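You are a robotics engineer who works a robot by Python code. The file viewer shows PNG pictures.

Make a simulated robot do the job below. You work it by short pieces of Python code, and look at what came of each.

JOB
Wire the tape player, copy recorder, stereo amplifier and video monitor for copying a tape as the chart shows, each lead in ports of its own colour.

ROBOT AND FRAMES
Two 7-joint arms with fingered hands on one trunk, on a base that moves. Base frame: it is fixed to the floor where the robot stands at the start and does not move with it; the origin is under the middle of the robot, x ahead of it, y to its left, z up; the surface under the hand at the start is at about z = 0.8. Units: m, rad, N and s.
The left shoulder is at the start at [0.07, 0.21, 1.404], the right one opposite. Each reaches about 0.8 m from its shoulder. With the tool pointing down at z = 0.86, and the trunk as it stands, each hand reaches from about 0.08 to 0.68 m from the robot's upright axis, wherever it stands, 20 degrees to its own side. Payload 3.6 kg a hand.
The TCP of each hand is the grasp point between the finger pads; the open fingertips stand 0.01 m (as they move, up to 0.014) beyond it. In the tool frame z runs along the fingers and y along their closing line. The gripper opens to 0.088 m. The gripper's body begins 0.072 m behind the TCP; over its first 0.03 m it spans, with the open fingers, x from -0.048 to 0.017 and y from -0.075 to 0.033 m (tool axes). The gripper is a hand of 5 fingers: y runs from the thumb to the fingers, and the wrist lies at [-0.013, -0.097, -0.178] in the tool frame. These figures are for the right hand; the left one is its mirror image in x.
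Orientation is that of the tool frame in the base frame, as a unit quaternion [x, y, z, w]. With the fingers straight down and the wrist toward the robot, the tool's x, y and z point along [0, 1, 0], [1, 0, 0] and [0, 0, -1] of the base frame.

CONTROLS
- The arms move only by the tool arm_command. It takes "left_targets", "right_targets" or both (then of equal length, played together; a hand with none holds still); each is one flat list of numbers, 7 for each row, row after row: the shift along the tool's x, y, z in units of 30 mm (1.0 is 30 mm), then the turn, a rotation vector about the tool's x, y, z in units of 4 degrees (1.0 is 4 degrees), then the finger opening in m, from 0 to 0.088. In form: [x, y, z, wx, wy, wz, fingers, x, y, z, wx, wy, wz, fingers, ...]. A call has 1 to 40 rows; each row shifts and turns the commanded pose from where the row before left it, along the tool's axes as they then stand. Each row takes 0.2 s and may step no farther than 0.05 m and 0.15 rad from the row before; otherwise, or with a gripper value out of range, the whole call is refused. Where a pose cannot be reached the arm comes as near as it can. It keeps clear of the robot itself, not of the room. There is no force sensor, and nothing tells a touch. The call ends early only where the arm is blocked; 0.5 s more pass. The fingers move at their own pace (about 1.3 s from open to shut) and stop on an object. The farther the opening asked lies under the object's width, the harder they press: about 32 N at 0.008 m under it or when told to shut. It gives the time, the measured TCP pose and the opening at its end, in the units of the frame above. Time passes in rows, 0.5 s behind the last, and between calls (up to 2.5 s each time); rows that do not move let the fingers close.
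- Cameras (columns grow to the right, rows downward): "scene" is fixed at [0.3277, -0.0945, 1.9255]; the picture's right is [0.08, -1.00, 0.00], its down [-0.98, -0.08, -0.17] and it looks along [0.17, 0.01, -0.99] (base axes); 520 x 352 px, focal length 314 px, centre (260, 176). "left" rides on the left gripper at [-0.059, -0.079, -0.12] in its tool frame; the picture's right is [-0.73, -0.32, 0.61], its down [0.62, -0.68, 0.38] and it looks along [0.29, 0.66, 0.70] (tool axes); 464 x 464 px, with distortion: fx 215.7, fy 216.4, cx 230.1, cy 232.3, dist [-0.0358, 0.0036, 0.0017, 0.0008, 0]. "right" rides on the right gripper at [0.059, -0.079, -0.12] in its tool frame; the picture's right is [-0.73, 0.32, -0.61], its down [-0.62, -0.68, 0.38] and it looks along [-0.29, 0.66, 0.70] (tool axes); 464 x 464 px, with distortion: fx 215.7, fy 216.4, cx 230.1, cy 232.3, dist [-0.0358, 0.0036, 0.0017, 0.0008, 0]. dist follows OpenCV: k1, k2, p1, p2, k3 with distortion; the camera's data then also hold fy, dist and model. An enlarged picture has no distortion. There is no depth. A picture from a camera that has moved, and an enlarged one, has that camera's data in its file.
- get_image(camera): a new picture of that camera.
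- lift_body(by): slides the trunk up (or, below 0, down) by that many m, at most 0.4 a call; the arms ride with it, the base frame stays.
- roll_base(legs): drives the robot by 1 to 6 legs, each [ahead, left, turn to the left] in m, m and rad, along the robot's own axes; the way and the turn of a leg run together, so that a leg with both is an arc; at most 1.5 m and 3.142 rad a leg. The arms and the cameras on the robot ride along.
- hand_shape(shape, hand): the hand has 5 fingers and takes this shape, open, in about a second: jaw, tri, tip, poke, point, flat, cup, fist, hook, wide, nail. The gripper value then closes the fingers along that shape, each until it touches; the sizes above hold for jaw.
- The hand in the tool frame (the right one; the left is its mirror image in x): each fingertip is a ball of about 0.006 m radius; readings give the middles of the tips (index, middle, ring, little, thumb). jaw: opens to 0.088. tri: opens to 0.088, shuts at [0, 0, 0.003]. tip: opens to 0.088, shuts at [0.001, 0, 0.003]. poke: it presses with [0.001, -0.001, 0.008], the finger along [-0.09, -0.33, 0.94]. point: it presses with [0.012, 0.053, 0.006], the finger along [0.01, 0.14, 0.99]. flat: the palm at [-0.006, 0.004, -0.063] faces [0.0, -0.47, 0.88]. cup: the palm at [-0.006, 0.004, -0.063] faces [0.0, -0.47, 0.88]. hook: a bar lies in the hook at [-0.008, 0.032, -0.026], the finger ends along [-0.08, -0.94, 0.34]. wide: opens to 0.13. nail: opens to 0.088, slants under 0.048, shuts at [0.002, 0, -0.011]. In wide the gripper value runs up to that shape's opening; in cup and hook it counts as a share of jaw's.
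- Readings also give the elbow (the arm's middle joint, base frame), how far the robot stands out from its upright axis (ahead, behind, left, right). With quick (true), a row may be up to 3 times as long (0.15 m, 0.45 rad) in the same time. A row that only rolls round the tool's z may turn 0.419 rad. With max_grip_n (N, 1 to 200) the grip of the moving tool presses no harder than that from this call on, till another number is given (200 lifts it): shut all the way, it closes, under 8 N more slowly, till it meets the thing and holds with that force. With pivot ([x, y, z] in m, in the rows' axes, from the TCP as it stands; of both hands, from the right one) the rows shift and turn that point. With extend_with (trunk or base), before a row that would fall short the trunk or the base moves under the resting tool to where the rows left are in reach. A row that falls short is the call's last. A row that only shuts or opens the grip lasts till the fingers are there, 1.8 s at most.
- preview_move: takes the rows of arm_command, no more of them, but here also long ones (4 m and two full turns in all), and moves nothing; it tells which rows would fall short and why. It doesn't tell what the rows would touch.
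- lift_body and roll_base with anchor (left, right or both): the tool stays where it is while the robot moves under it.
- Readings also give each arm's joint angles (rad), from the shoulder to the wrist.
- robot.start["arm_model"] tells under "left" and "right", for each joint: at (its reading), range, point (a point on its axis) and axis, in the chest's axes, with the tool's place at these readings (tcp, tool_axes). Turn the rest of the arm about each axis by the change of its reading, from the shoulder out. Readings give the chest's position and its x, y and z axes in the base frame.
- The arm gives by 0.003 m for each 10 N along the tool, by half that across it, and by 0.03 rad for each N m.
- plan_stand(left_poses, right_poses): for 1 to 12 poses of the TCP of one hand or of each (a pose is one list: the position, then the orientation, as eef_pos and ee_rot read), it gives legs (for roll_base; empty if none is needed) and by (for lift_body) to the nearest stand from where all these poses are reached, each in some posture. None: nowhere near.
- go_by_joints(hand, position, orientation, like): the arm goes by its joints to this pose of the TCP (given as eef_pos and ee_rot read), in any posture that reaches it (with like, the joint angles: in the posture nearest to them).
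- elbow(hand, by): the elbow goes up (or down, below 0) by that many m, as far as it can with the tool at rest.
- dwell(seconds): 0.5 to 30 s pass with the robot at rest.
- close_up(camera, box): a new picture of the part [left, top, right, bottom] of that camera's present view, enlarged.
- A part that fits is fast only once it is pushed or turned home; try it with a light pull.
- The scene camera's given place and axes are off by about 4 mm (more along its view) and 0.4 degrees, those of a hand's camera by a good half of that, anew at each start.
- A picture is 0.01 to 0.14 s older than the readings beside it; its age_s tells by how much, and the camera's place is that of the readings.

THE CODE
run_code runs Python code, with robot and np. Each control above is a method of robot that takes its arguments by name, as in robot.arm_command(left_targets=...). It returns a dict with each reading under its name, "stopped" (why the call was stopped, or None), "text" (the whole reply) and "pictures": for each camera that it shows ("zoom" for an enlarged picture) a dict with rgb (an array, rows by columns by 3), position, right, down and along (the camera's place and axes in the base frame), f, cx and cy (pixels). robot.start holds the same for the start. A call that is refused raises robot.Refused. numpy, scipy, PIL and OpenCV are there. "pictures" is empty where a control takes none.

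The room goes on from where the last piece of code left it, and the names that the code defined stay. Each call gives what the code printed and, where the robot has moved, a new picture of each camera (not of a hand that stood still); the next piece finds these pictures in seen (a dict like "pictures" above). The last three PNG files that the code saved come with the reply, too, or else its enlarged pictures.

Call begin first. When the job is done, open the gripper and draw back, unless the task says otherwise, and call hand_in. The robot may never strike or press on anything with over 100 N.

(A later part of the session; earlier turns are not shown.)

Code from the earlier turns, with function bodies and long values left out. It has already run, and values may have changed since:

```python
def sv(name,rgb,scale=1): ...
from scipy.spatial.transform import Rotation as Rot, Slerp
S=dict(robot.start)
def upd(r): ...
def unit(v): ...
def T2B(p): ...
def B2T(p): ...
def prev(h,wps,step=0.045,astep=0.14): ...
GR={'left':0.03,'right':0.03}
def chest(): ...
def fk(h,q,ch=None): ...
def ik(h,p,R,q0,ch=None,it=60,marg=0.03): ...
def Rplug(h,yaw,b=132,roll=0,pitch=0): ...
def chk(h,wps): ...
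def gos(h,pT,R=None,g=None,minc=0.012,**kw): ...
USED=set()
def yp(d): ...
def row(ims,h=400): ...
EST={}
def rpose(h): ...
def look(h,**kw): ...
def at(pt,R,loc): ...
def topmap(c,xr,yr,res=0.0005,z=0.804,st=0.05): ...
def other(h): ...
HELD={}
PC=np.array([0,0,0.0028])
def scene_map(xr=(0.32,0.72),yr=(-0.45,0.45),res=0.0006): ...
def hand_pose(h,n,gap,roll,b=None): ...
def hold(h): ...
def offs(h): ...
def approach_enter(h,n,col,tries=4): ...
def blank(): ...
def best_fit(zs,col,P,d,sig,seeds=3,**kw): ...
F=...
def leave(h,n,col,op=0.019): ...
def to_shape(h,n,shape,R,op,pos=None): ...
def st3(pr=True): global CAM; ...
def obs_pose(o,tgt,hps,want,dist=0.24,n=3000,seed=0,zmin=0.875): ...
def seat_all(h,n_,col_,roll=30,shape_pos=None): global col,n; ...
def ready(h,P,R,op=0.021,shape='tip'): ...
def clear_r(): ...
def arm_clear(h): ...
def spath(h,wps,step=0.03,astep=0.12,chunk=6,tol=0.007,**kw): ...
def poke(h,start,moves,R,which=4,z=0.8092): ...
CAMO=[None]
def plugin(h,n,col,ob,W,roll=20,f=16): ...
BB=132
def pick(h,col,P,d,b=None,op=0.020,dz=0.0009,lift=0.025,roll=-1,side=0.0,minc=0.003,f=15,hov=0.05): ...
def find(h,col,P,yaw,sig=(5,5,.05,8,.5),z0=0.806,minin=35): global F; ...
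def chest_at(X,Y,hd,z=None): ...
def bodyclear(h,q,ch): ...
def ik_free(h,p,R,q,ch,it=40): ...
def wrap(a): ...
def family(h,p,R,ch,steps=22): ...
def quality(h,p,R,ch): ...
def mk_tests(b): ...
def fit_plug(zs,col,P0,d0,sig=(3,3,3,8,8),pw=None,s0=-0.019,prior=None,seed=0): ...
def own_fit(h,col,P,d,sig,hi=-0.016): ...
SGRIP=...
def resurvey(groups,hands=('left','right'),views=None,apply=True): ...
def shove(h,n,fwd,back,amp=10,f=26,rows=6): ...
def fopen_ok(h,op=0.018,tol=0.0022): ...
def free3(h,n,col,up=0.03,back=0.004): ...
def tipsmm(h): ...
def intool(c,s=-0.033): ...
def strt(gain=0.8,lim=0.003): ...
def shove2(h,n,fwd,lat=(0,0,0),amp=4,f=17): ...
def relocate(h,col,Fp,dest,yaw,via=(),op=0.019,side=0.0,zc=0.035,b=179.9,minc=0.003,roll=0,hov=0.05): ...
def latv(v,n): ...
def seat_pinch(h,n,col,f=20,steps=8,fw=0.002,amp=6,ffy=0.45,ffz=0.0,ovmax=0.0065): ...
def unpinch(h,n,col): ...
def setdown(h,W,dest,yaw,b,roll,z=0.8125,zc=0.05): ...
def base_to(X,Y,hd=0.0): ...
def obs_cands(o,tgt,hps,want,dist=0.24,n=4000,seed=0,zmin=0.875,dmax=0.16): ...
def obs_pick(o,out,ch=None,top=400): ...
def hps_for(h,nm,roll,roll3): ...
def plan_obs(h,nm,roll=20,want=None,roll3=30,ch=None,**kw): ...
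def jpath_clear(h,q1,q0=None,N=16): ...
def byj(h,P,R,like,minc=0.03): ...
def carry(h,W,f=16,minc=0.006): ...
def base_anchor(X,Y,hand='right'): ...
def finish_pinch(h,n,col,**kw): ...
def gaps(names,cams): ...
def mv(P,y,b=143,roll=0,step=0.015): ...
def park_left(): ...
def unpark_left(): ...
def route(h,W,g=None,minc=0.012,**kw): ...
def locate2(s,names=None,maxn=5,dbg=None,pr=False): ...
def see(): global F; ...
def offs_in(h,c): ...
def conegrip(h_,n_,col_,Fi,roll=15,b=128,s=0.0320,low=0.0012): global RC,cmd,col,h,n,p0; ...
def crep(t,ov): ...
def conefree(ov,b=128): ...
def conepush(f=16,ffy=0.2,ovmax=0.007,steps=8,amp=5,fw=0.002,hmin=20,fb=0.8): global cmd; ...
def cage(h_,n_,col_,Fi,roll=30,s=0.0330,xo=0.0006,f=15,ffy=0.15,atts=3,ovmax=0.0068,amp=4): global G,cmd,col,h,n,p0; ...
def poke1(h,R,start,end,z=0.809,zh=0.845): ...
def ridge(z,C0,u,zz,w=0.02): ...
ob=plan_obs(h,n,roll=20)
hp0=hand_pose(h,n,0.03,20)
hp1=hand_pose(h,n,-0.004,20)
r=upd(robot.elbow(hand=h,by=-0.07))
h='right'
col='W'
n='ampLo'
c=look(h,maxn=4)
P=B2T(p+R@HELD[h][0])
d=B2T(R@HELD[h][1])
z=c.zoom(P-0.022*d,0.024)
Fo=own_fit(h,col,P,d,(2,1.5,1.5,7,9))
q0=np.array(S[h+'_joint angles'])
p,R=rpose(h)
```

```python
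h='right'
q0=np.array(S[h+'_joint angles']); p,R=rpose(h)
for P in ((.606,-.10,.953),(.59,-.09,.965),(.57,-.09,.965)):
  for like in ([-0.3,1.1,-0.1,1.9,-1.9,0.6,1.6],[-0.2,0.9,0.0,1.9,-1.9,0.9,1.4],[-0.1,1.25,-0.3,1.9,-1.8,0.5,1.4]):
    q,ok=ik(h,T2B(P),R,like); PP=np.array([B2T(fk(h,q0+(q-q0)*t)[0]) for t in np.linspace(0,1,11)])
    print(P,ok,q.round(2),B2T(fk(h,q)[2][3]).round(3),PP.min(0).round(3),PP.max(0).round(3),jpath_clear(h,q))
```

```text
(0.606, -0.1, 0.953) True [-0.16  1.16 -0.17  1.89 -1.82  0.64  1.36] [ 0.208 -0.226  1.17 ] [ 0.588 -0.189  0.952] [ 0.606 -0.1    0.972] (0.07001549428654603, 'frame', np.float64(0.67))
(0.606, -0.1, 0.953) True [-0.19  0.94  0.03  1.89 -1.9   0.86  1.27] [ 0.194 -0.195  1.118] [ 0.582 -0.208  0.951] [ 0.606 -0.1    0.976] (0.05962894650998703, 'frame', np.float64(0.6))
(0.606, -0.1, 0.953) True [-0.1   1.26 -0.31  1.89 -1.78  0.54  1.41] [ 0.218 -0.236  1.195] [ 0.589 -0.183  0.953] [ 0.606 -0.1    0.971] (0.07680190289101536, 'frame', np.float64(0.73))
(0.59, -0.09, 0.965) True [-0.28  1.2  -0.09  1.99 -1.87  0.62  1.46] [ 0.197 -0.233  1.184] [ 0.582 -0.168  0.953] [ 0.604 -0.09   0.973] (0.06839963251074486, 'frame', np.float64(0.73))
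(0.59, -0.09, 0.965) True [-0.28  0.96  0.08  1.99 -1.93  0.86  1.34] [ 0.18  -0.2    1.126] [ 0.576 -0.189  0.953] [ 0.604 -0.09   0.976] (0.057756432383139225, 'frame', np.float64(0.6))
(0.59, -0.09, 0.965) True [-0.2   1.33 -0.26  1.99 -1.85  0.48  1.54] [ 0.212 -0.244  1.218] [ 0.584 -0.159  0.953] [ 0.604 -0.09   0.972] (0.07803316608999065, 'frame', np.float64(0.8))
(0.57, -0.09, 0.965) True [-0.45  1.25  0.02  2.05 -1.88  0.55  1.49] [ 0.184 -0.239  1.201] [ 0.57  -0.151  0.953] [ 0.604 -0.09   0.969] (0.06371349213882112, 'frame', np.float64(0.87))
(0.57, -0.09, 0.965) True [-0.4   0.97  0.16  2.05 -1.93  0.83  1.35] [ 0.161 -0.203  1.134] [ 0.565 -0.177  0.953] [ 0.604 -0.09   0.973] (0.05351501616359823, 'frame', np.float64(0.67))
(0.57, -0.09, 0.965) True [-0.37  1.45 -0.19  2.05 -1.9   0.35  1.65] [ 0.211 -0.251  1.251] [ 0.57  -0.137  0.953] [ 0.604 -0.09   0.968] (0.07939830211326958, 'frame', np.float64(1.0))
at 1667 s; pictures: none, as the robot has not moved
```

```python
h='right'; col='W'; n='ampLo'
byj(h,(.585,-.09,.967),Rplug(h,0,b=BB,roll=20),[-0.2,1.36,-0.28,2.0,-1.86,0.45,1.56],minc=0.03)
print(S[h+'_gripper_width'],tipsmm(h))
print(prev(h,[(hp0[0],hp0[1],0),(hp1[0],hp1[1],0)],step=0.01))
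```

```text
joint path True [-0.22  1.38 -0.27  2.01 -1.88  0.44  1.6 ] (0.0798226862965812, 'frame', np.float64(0.87))
right [ 0.586 -0.09   0.967] [-0.264, 1.36, -0.213, 2.019, -1.892, 0.463, 1.597] [ 0.21 -0.25  1.23] None
0.0098 [[1.3, 8.6, 2.9], [-6.7, -2.2, -49.3], [1.0, -10.1, 2.8]]
every row is in reach
right fingertips at the last pose, as now bent (base frame): [[0.673, -0.037, 0.925], [0.639, -0.036, 0.967], [0.644, -0.032, 0.981], [0.647, -0.029, 0.991], [0.674, -0.054, 0.933]]
at 1670 s; pictures: scene, right
```

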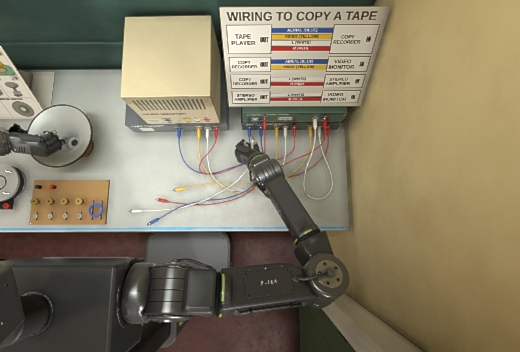

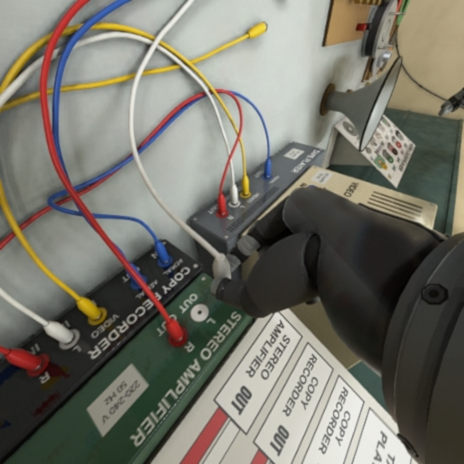

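```python
h='right'; col='W'; n='ampLo'
r=upd(robot.elbow(hand=h,by=-0.04)); EST.pop(h,None); print(S[h+'_joint angles'])
plugin(h,n,col,ob,[((.615,-.097,.95),0,20)],roll=20,f=14)
blank(); sv('b.png',row(F['ims']))
```

```text
[-0.333, 1.201, -0.04, 2.014, -1.89, 0.614, 1.477]
w 0.0074 q [-0.016, 1.031, -0.257, 1.772, -1.869, 0.696, 1.309]
gap 33.8 lat -1.96 -0.02 yp [-1.   1.3] inl [43, 37] hold 18.1 offs [0.0, 1.8] w 0.007 n 4 4
at 1677 s; pictures: scene, right, left, b.png
```

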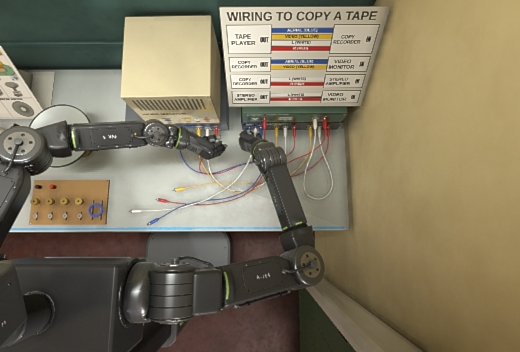

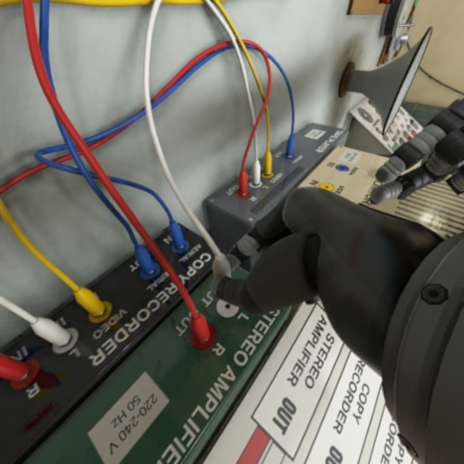

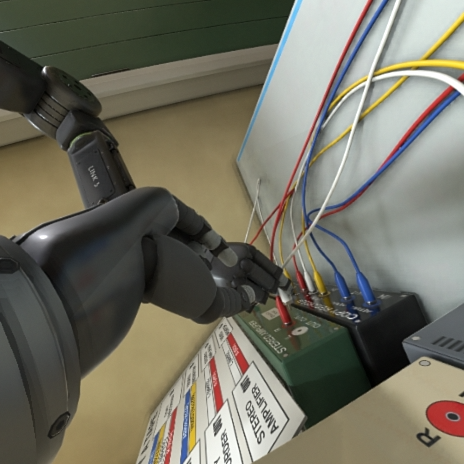

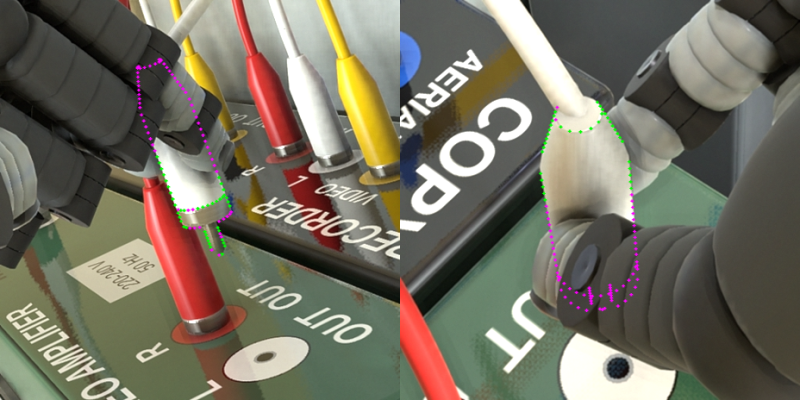

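```python
h='right'; col='W'; n='ampLo'
approach_enter(h,n,col)
print(tipsmm(h))
blank(); sv('b.png',row(F['ims']))
```

```text
gap 14.1 lat 1.65 1.82 yp [0.9 0.4] inl [38, 37] hold 17.9 offs [-0.0, 1.8] w 0.007 n 4 4
gap 12.2 lat -0.42 -0.13 yp [0.9 0.4] inl [37, 38] hold 17.9 offs [-0.0, 1.7] w 0.007 n 4 4
gap 7.0 lat -0.14 0.03 yp [1.1 1.2] inl [27, 37] hold 17.1 offs [0.0, 1.8] w 0.0071 n 4 4
[[1.3, 9.0, 3.4], [-6.7, -2.2, -49.3], [-0.1, -9.3, 2.3]]
at 1680 s; pictures: scene, right, b.png
```

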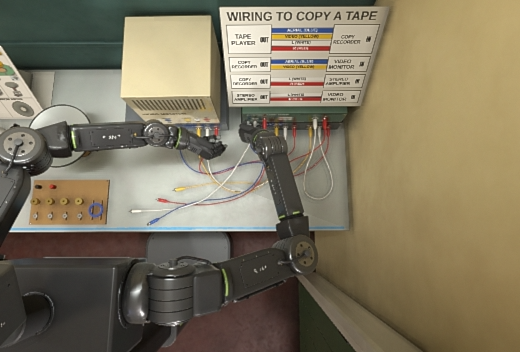

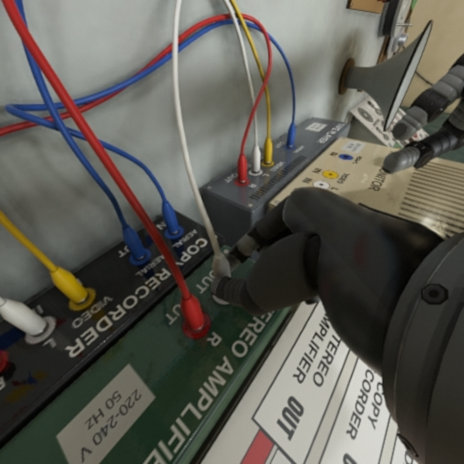

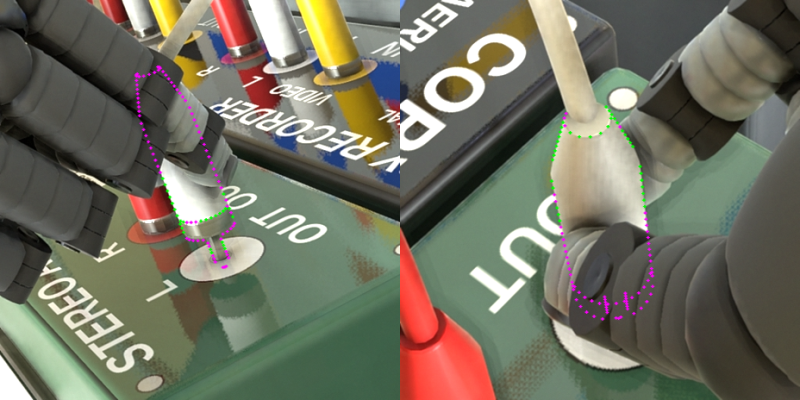

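```python
h='right'; col='W'; n='ampLo'
Fi,ims=finish_pinch(h,n,col,amp=6,ffy=0.25,steps=10,ovmax=.0055)
blank(); sv('b.png',row(ims))
```

```text
gap 5.8 lat -0.06 0.03 yp [ 0.1 -0.9] inl [24, 38] hold 16.5 offs [-0.2, 1.6] w 0.0069 n 4 4
    overdrive 1.4 drift [0.  0.5 0.3]
gap 5.1 lat -0.17 0.05 yp [ 1.  -1.3] inl [23, 40] hold 16.2 offs [-0.2, 1.6] w 0.0069 n 4 4
    overdrive 2.4 drift [0.  0.5 0.8]
gap 4.1 lat 0.05 0.06 yp [1.4 0.4] inl [22, 39] hold 15.7 offs [-0.1, 1.7] w 0.0067 n 4 4
    overdrive 2.9 drift [0.  0.5 0.6]
gap 3.6 lat 0.12 0.06 yp [ 1.9 -0.1] inl [23, 40] hold 14.9 offs [0.2, 0.9] w 0.0064 n 4 4
    overdrive 3.6 drift [0.  0.8 1. ]
gap 0.3 lat 0.07 -0.05 yp [ 2.3 -0.6] inl [21, 42] hold 15.1 offs [-0.1, 0.5] w 0.0064 n 4 4
    overdrive 2.5 drift [0.  0.  0.7]
gap -0.5 lat -0.01 0.12 yp [0.5 0.2] inl [19, 44] hold 15.0 offs [-0.2, 0.4] w 0.0064 n 4 4
    overdrive 3.6 drift [0.  0.5 0.6]
right grip 0.0189 ix [0.0, 0.015, 0.0034] th [0.0003, -0.0166, 0.0018]
ampLo free: gap -0.4 yp [0.1 0.1] inl [64, 70]
at 1697 s; pictures: scene, right, b.png
```

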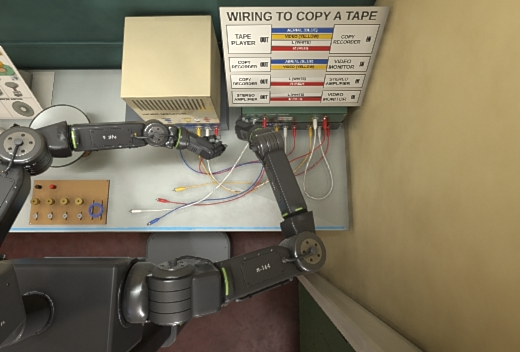

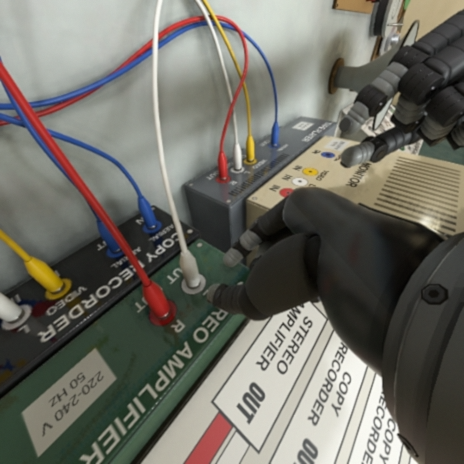

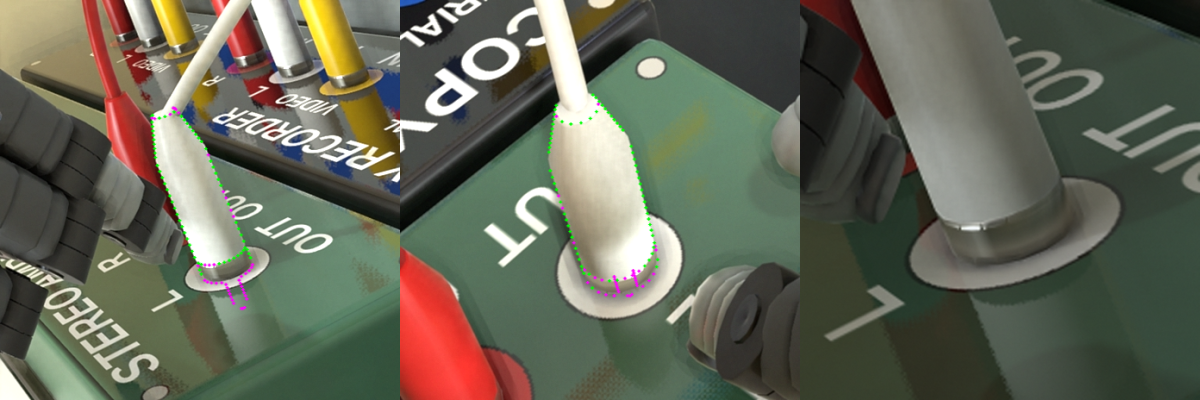

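```python
USED.add('ampLo')
c=look('right',maxn=4); o=look('left',maxn=4)
for n_ in ['ampRo','recAi','recAo','recVi']:
    try: gaps([n_],[o,c])
    except Exception as e: print(n_,'ERR',e)
h='right'; n='monV'; col='Y'
ob=plan_obs(h,n,roll=20)
Wr=[((.57,-.09,.99),5,132,15),((.50,-.02,.98),30,132,5),((.47,.08,.94),65,132,0),((.468,.15,.88),96,132,0)]
print(prev(h,[(T2B(p),Rplug(h,y,b=b,roll=r_),0.019) for p,y,b,r_ in Wr]))
print(prev('left',[(ob[1],ob[2],GR['left'])]), chk('left',[(ob[1],ob[2])]))
```

```text
ampRo free: gap -0.4 yp [ 0.3 -0.1] inl [16, 76]
recAi free: gap 0.1 yp [ 0.6 -0.8] inl [55, 55]
recAo free: gap 0.2 yp [-0.4 -1.1] inl [44, 31]
recVi free: gap 0.0 yp [0.  1.2] inl [47, 81]
obs [0.578 0.232 0.914] [-57.76  21.81  15.73   0.26 202.23 387.06] [ 0.37 -0.88 -0.31] [ 1.67  0.18 -2.42  1.64 -0.76  0.3   0.9 ]
right hand would fall short: row 14, 15, 16 (row 14: the arm would meet the other arm; short by 0.019 m and 0.122 rad; the last pose is in reach with the trunk moved by 0.1 m; with extend_with the robot looks for a place from which the rows are in reach)
right fingertips at the last pose, as now bent (base frame): [[0.441, 0.189, 0.877], [0.463, 0.164, 0.912], [0.465, 0.169, 0.927], [0.466, 0.171, 0.937], [0.47, 0.193, 0.878]]
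every row is in reach
left fingertips at the last pose, as now bent (base frame): [[0.547, 0.269, 0.906], [0.541, 0.285, 0.951], [0.543, 0.276, 0.964], [0.544, 0.27, 0.974], [0.572, 0.284, 0.918]] (0.033969387411426785, 'horn:cam')
at 1697 s; pictures: scene, 8426_zoom.png, 8427_zoom.png, 8428_zoom.png
```

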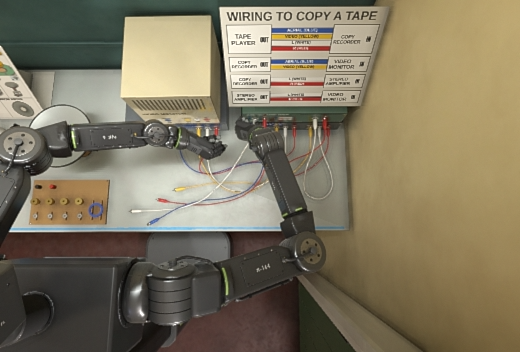

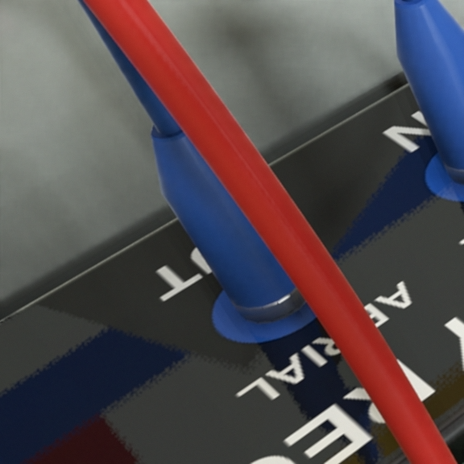

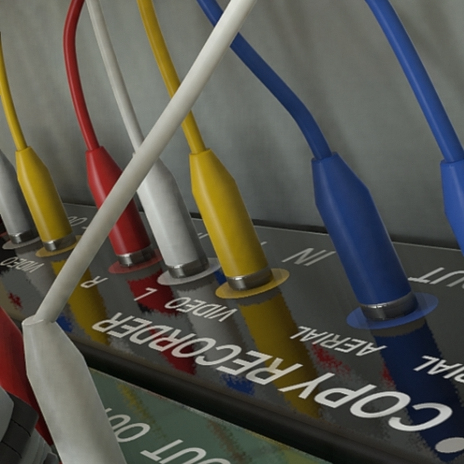

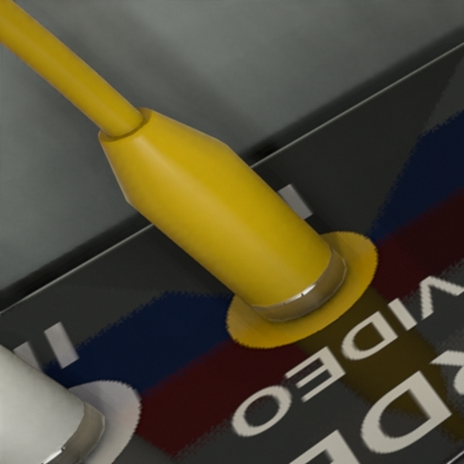

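```python
gos('left',(.57,.36,1.03),Rplug('left',-45,roll=10),pr=True)
h='right'
gos(h,(.60,-.098,.99),Rplug(h,0,roll=20),pr=True,step=0.02)
byj(h,(.47,.12,.95),Rplug(h,85),[0.9,0.9,-1.7,2.0,-0.9,0.8,0.3])
blank(); sv('b.png',scene_map((0.32,0.72),(-0.40,0.42),0.0006))
Fl=find('left','Y',[.464,.19],98)
sv('c.png',Fl['ims'][0])
```

```text
left at [0.57  0.363 1.031] q [ 1.8   0.96 -2.29  2.07 -0.72  0.34  0.68] elb [0.39 0.71 1.32]
right at [ 0.6   -0.097  0.99 ] q [-0.16  1.42 -0.26  2.01 -1.8   0.47  1.58] elb [ 0.22 -0.25  1.25]
joint path True [ 1.08  1.01 -1.66  1.77 -0.86  1.22  0.2 ] (np.float64(0.06006814563152185), 'low', np.float64(0.6))
right [0.469 0.121 0.952] [1.031, 1.014, -1.597, 1.784, -0.894, 1.237, 0.222] [ 0.36 -0.19  1.2 ] None
found [0.462  0.1922 0.806 ] [100.8   0. ] [65] n 1 raw z,pitch [0.806 0.3  ]
at 1706 s; pictures: scene, right, left, b.png, c.png
```

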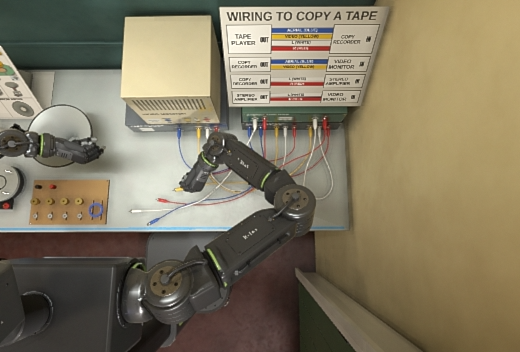

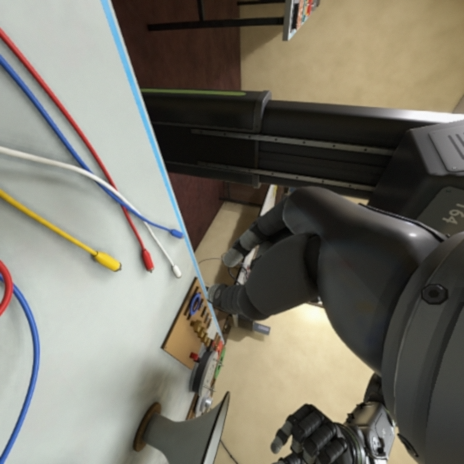

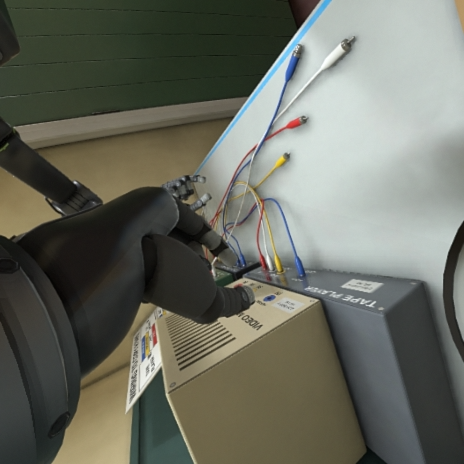

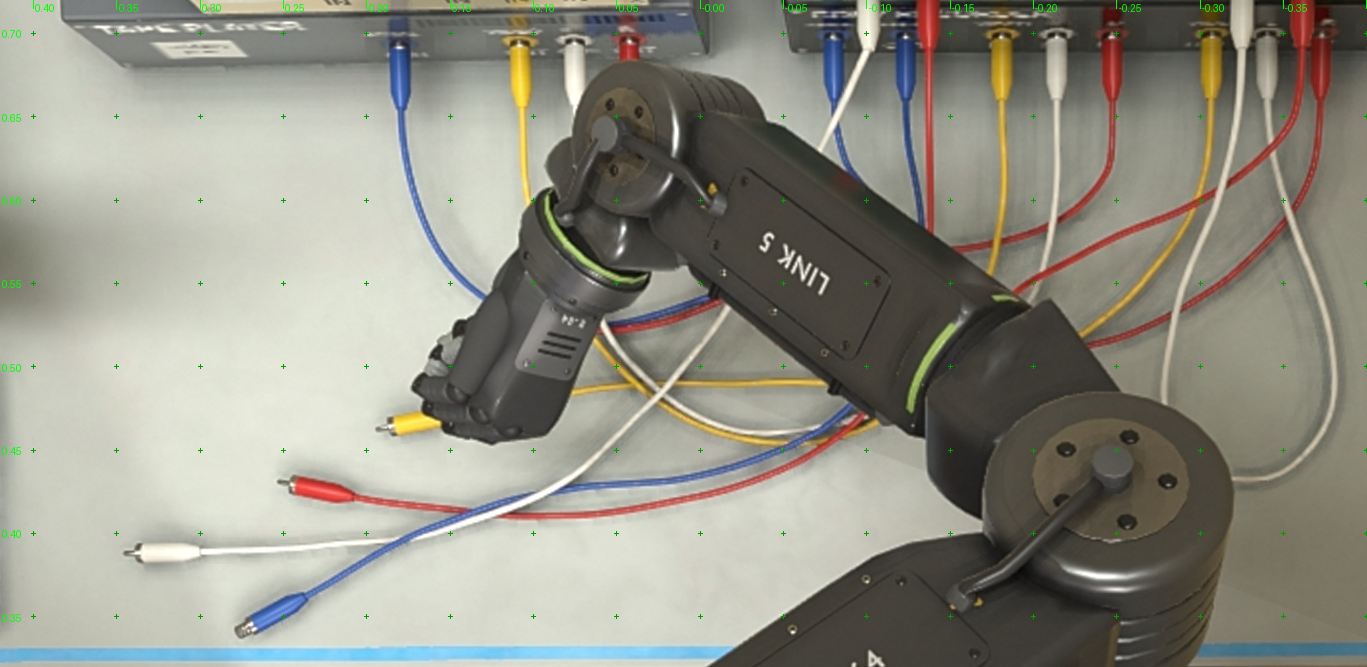

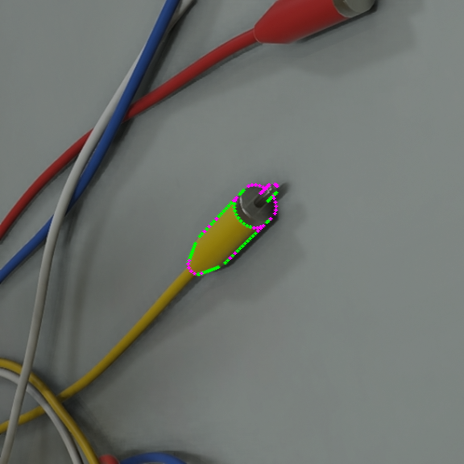

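```python
h='right'; col='Y'; n='monV'
R=Rplug(h,100)
print(prev(h,[(T2B((.466,.16,.875)),R,0.019),(T2B(at(Fl['P']-SGRIP*Fl['d'],R,PC)),R,0.019)]))
route(h,[((.466,.16,.875),99,132,0)],g=0.019,step=0.02)
Fr=find('right','Y',Fl['P'][:2],100,minin=25)
blank(); sv('b.png',Fr['ims'][0])
```

```text
every row is in reach
right fingertips at the last pose, as now bent (base frame): [[0.437, 0.204, 0.804], [0.461, 0.182, 0.838], [0.463, 0.186, 0.853], [0.464, 0.189, 0.863], [0.466, 0.211, 0.804]]
right q [ 1.06  0.7  -1.8   1.47 -0.88  1.28 -0.01] elb [ 0.42 -0.12  1.17] (0.04265689611630968, 'left')
found [0.463  0.1935 0.806 ] [101.3   0. ] [78] n 0 raw z,pitch [ 0.806 -0.4  ]
at 1708 s; pictures: scene, right, b.png
```

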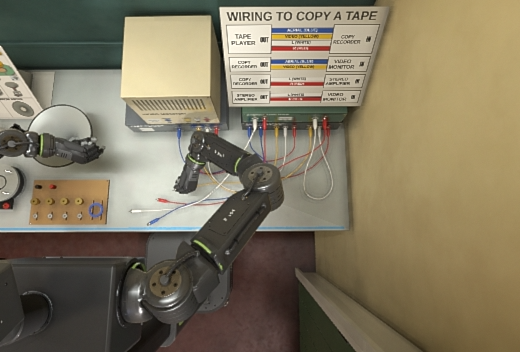

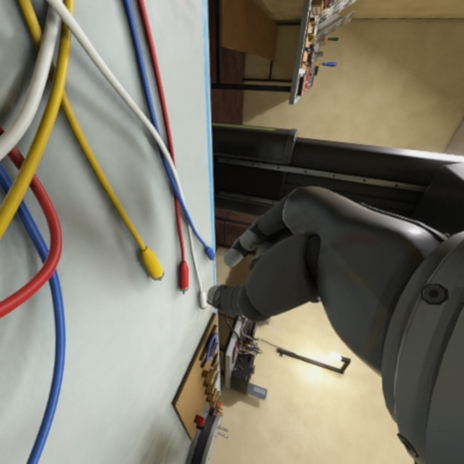

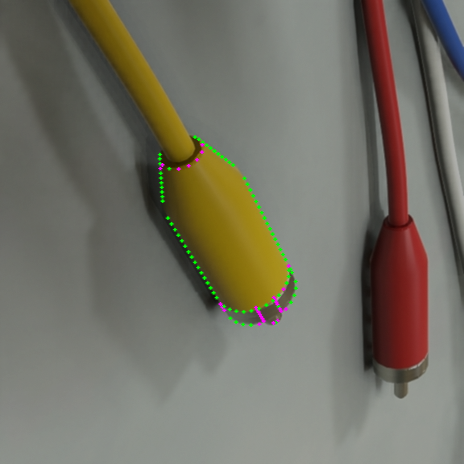

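```python
h='right'; col='Y'; n='monV'
pick(h,col,Fr['P'],Fr['d'],op=.019,dz=.0006,lift=0.025,f=13)
print(tipsmm(h),S[h+'_joint angles'],arm_clear(h))
```

```text
pick err [ 0.3 -0.3  0.7] n 0 inl [23] thumb x -0.0011
pick err [-0.6 -0.1  0.4] n 0 inl [24] thumb x -0.0004
right grip 0.01 ix [0.0005, 0.0096, 0.0027] th [0.0001, -0.0112, 0.0018]
right grip 0.0094 ix [0.0021, 0.0087, 0.0034] th [0.0005, -0.0097, 0.0029]
lifted w 0.0077 offs [0.9, 1.3] inl [30] dx [-0.1  0.1 -2.3 -5.6  1.2]
[[1.4, 8.4, 3.5], [-5.9, -1.6, -49.4], [2.0, -9.7, 2.2]] [1.025, 0.567, -1.883, 1.283, -0.846, 1.286, -0.122] (0.036934472453139904, 'left')
at 1715 s; pictures: scene, right, 8457_zoom.png, 8460_zoom.png, 8465_zoom.png
```

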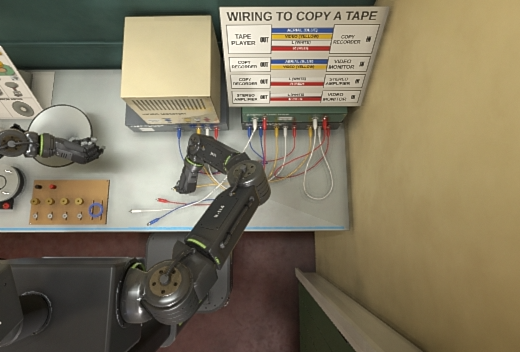

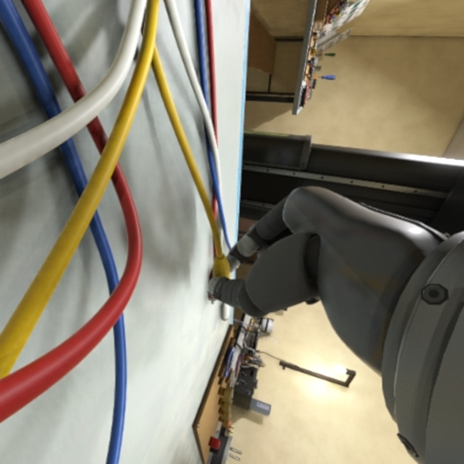

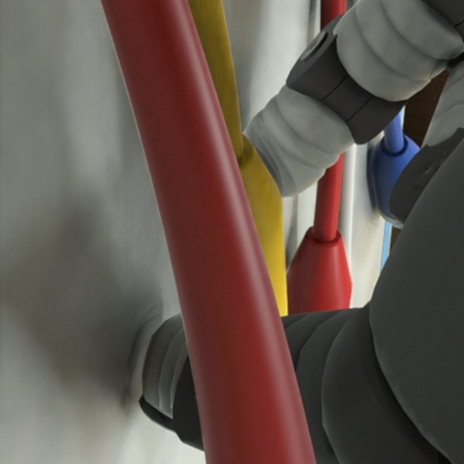

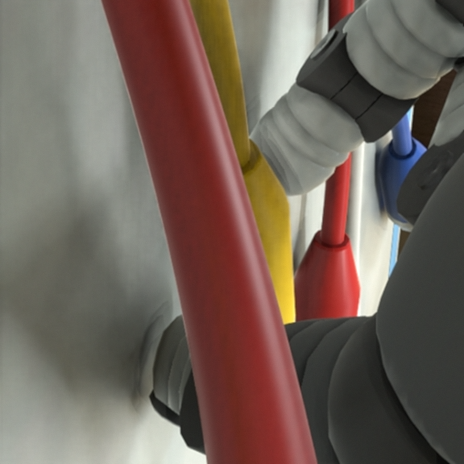

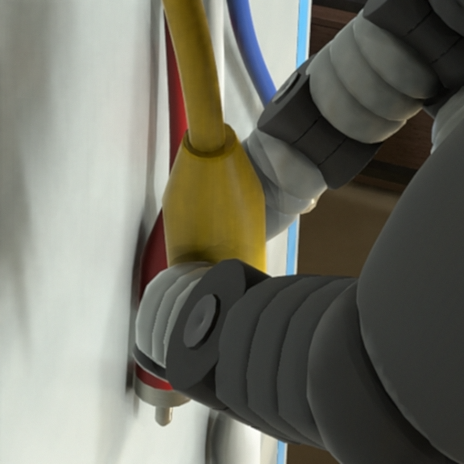

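```python
h='right'; col='Y'; n='monV'
Wp=[((.47,.155,.87),92,0),((.495,.135,.895),60,8),((.54,.125,.915),25,16),((.59,.125,.93),3,20)]
hp0=hand_pose(h,n,0.03,20); hp1=hand_pose(h,n,-0.004,20)
print(prev(h,[(T2B(p),Rplug(h,y,b=BB,roll=r_),0) for p,y,r_ in Wp]+[(hp0[0],hp0[1],0),(hp1[0],hp1[1],0)]))
for w in Wp[:3]:
    carry(h,[w],f=12); print(tipsmm(h),arm_clear(h))
    if abs(tipsmm(h)[2][0])>3.2: break
blank(); sv('b.png',scene_map((0.32,0.72),(-0.40,0.42),0.0006))
```

```text
every row is in reach
right fingertips at the last pose, as now bent (base frame): [[0.652, 0.185, 0.925], [0.618, 0.187, 0.967], [0.623, 0.19, 0.982], [0.625, 0.194, 0.991], [0.652, 0.167, 0.932]]
w 0.0078 q [ 1.07  0.75 -1.85  1.5  -0.82  1.17 -0.01] elb [ 0.41 -0.13  1.18]
[[1.4, 8.4, 3.5], [-5.9, -1.6, -49.4], [0.3, -10.1, 2.0]] (0.054404421401332885, 'left')
w 0.0073 q [ 1.08  1.04 -1.86  1.86 -0.86  0.61  0.26] elb [ 0.36 -0.2   1.21]
[[1.4, 4.7, 2.2], [-5.9, -1.6, -49.4], [0.2, -9.2, 2.5]] (0.12505235042098675, 'left')
w 0.0049 q [ 1.62  0.87 -2.57  2.12 -0.61 -0.32  0.53] elb [ 0.41 -0.17  1.29]
Traceback (most recent call last):
  File "code245", line 6, in <module>
    carry(h,[w],f=12); print(tipsmm(h),arm_clear(h))
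    ~~~~~^^^^^^^^^^^^
  File "code141", line 7, in carry
    if S[h+'_gripper_width']<0.005: raise Abort('lost the plug')
                                    ^^^^^^^^^^^^^^^^^^^^^^^^^^^^
Abort: lost the plug
at 1719 s; pictures: scene, right
```

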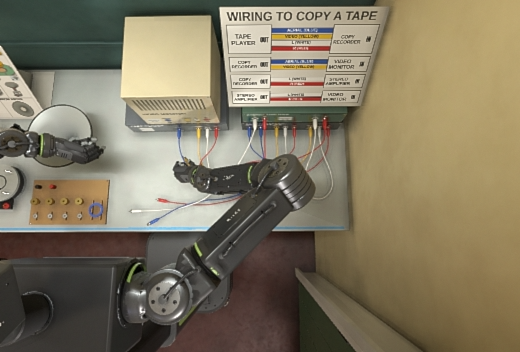

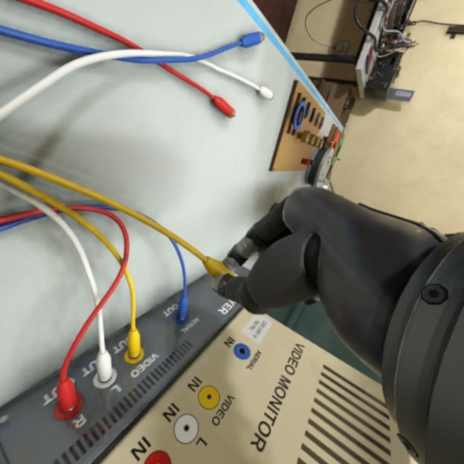

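```python
h='right'; col='Y'; n='monV'
print(tipsmm(h),S[h+'_gripper_width'])
c=look(h,maxn=4); o=look('left',maxn=4); p,R=c.tool(); G=B2T(p+R@PC)
z1=c.zoom(G,0.03); z2=o.zoom(G,0.035)
blank(); sv('b.png',row([z1['rgb'],z2['rgb']],464)); sv('c.png',scene_map((0.42,0.72),(-0.1,0.3),0.0004))
```

```text
[[1.2, 4.6, 2.8], [-5.9, -1.6, -49.4], [0.5, -6.8, -0.1]] 0.0049
at 1719 s; pictures: b.png, c.png
```

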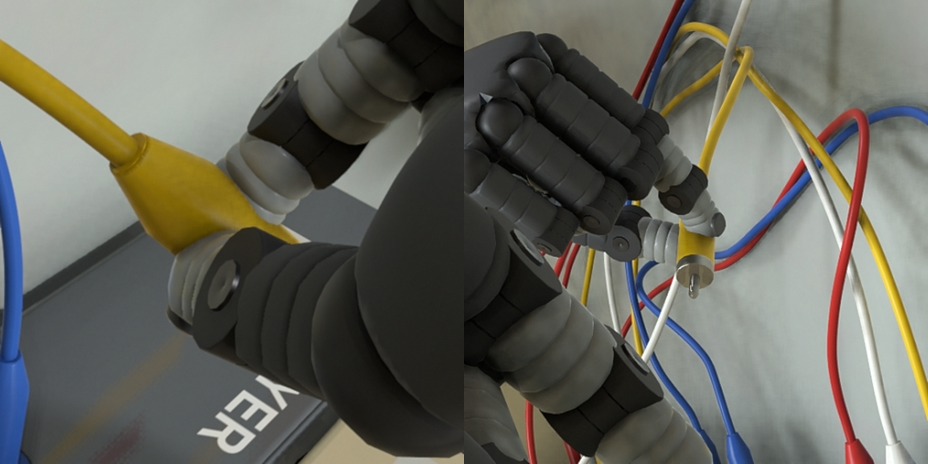

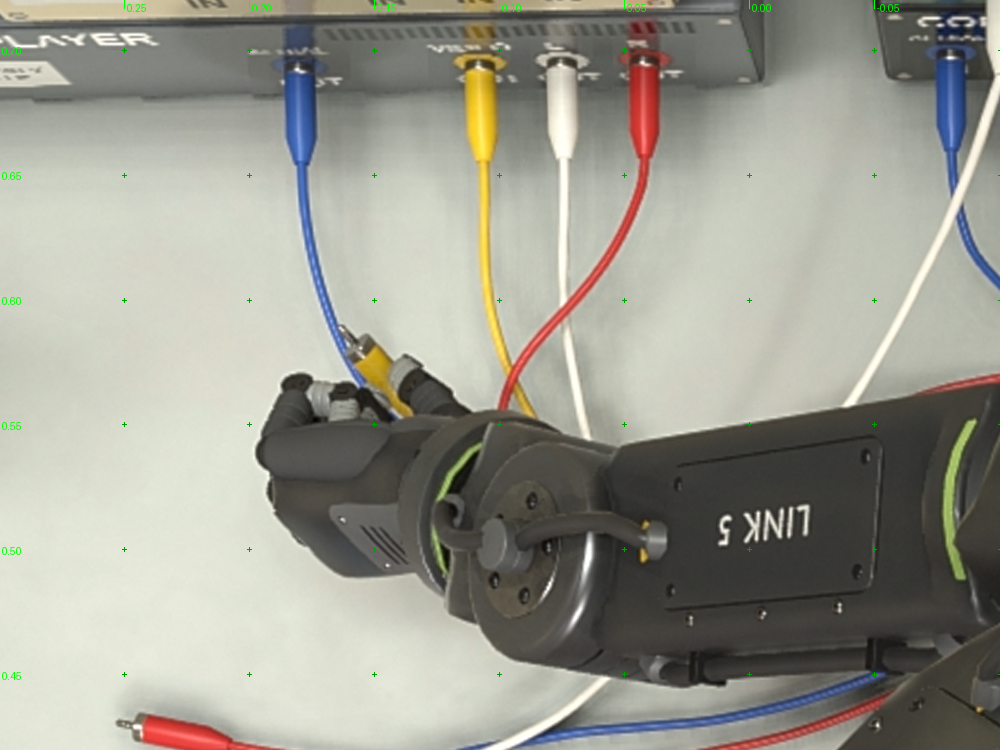

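```python
z1=o.zoom(np.array([.52,0.0,.83]),0.14); z2=c.zoom(np.array([.51,0.03,.84]),0.06)
blank(); sv('b.png',row([z1['rgb']]+([z2['rgb']] if z2 is not None else []),700)); sv('c.png',scene_map((0.32,0.72),(-0.40,0.42),0.0006))
P0=G+0.02*unit(np.array([np.cos(np.radians(30))*0.8,np.sin(np.radians(30))*0.8,0.55])); d0=unit(P0-G)
Fq=best_fit([o.zoom(G,0.03),c.zoom(G,0.026)],'Y',P0,d0,(4,3,3,15,15),seeds=6)
print(Fq['P'],yp(Fq['d']),Fq['inl'],G); sv('d.png',row(Fq['ims']))
```

```text
[0.554  0.1348 0.9236] [42.6 32.6] [30, 30] [0.5414 0.1246 0.9136]
at 1719 s; pictures: b.png, c.png, d.png
```

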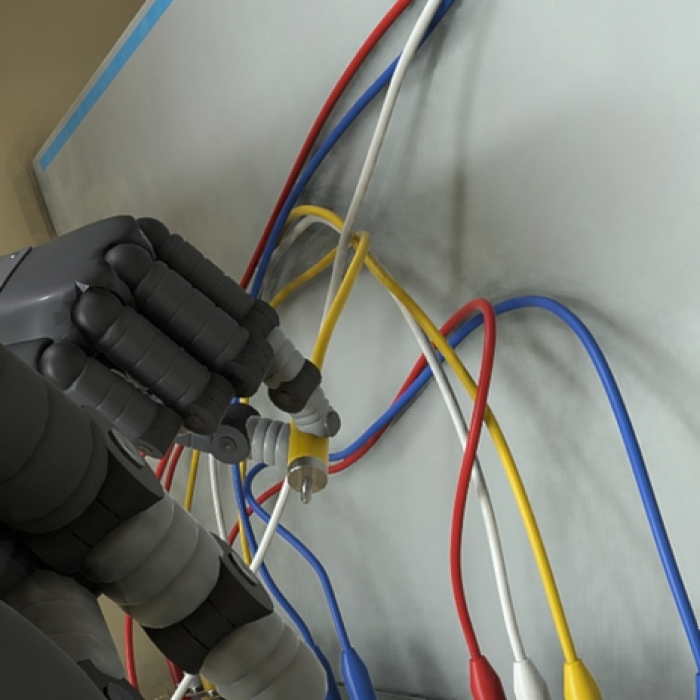

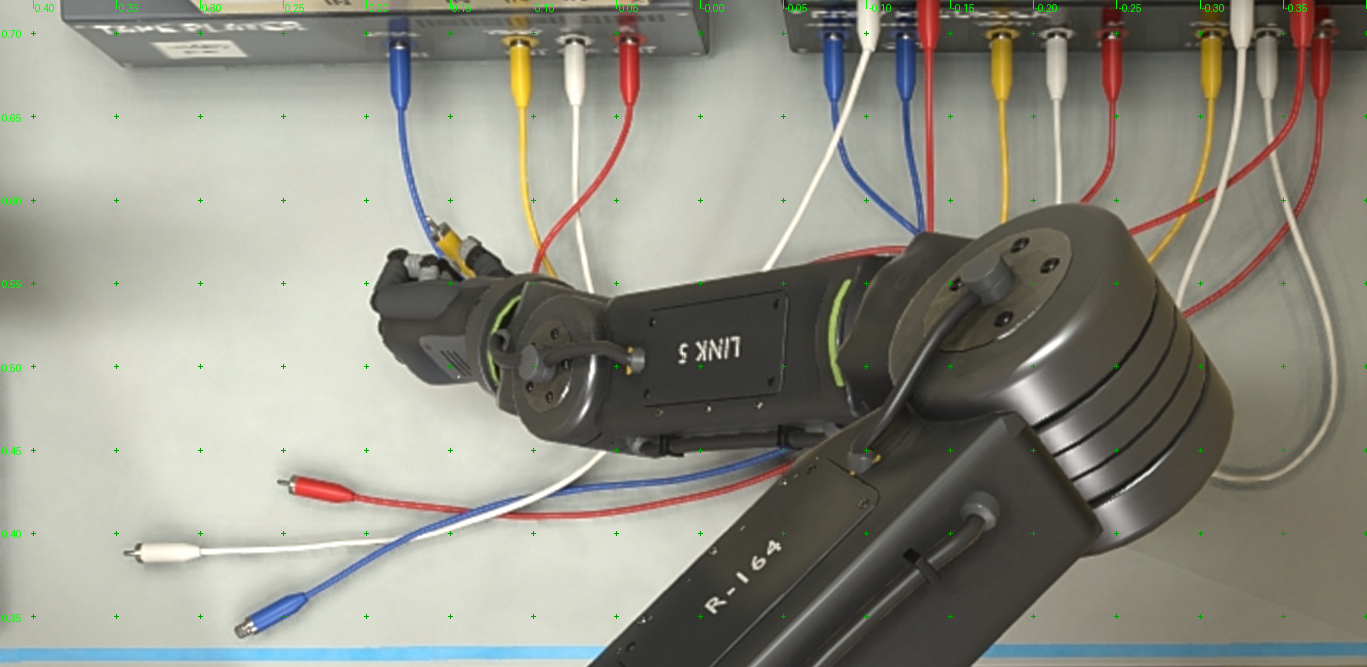

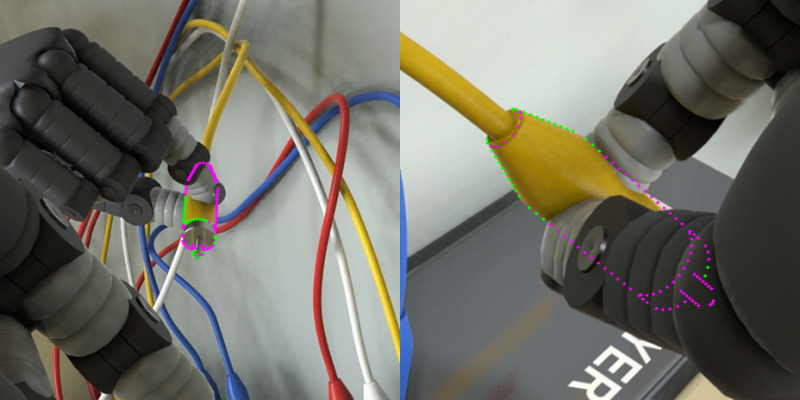

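```python
h='right'; col='Y'
p,R=c.tool(); HELD[h]=(R.T@(T2B(Fq['P'])-p),R.T@T2B(Fq['d']))
def remeasure(h,col,sig=(3,2,2,12,12),seeds=5):
    global Fq
    c=look(h,maxn=4); o=look(other(h),maxn=4); p,R=c.tool(); P=B2T(p+R@HELD[h][0]); d=B2T(R@HELD[h][1]); G=B2T(p+R@PC)
    Fq=best_fit([o.zoom(G,0.03),c.zoom(G,0.026)],col,P,d,sig,seeds=seeds); HELD[h]=(R.T@(T2B(Fq['P'])-p),R.T@T2B(Fq['d']))
    print('plug',Fq['P'].round(4),yp(Fq['d']),Fq['inl'],'G',G.round(4),'hold %.1f'%(hold(h)*1000),'n',c.n,o.n,'w',S[h+'_gripper_width'],tipsmm(h)); return c,o
W=[(T2B((.495,.14,.885)),Rplug(h,55,roll=8,pitch=5),0),(T2B((.48,.15,.855)),Rplug(h,80,roll=0,pitch=12),0)]
print(chk(h,W),prev(h,W))
spath(h,W,step=0.02,astep=0.1,max_grip_n=10)
c,o=remeasure(h,col)
blank(); sv('b.png',row(Fq['ims'])); sv('c.png',o.zoom(np.array([.49,0.03,.82]),0.12)['rgb'],1.5)
```

```text
(0.06181542685951863, 'left:wrist') every row is in reach
right fingertips at the last pose, as now bent (base frame): [[0.461, 0.19, 0.852], [0.467, 0.165, 0.899], [0.47, 0.173, 0.912], [0.471, 0.178, 0.921], [0.474, 0.189, 0.853]]
plug [0.4831 0.1702 0.8617] [79.9 31.3] [17, 34] G [0.4795 0.1525 0.8527] hold 20.1 n 0 1 w 0.0051 [[1.2, 5.8, 3.2], [-7.1, -3.0, -47.0], [0.1, -7.3, 2.1]]
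at 1722 s; pictures: scene, right, b.png, c.png
```

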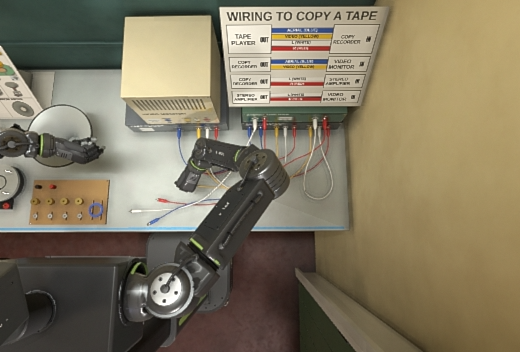

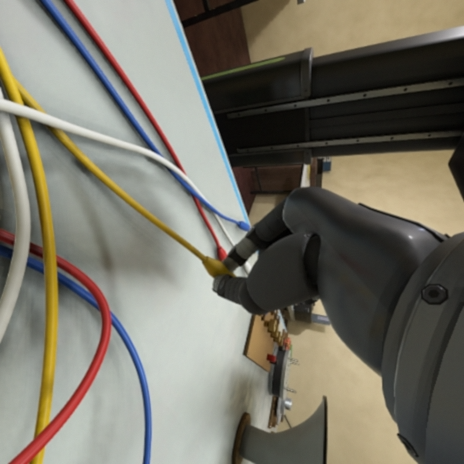

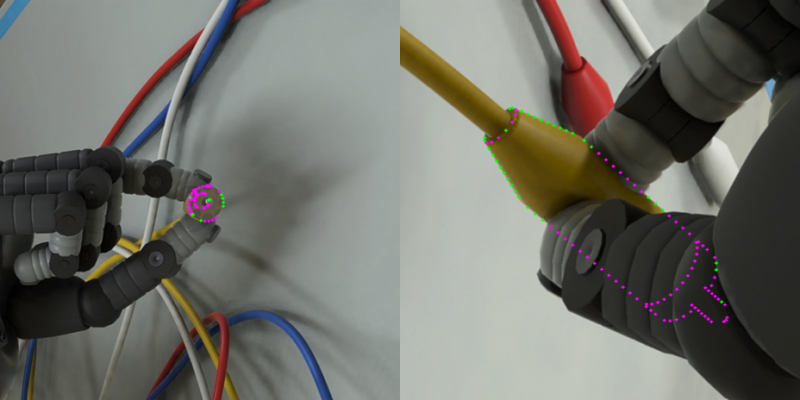

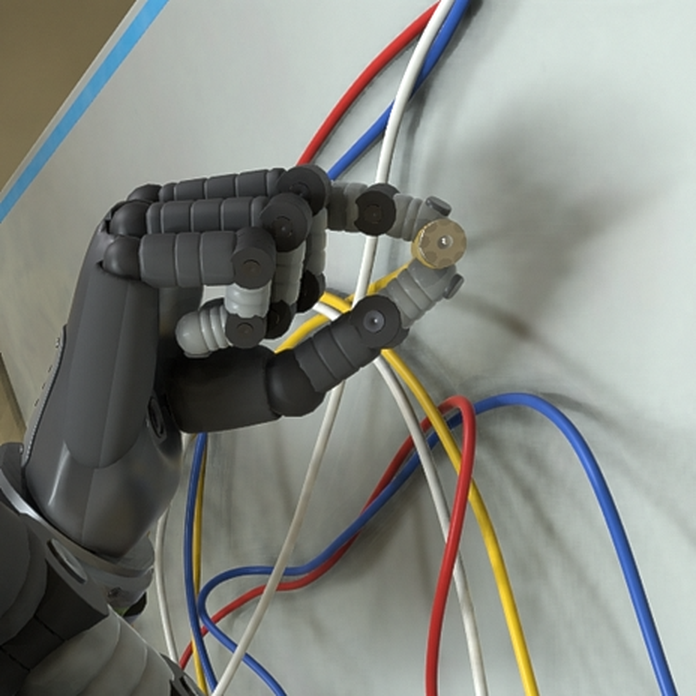

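```python
tm=topmap(c.img(),(0.40,0.58),(-0.08,0.2),0.0003,z=0.804,st=0.02)
z=o.zoom(np.array([.48,0.02,.805]),0.09); tm2=topmap(z,(0.40,0.58),(-0.08,0.2),0.0003,z=0.804,st=0.02)
blank(); sv('b.png',np.vstack([tm,tm2]))
print(B2T(c.o),B2T(o.o))
```

```text
[0.5377 0.0204 0.9162] [0.5294 0.5032 1.0809]
at 1722 s; pictures: b.png
```

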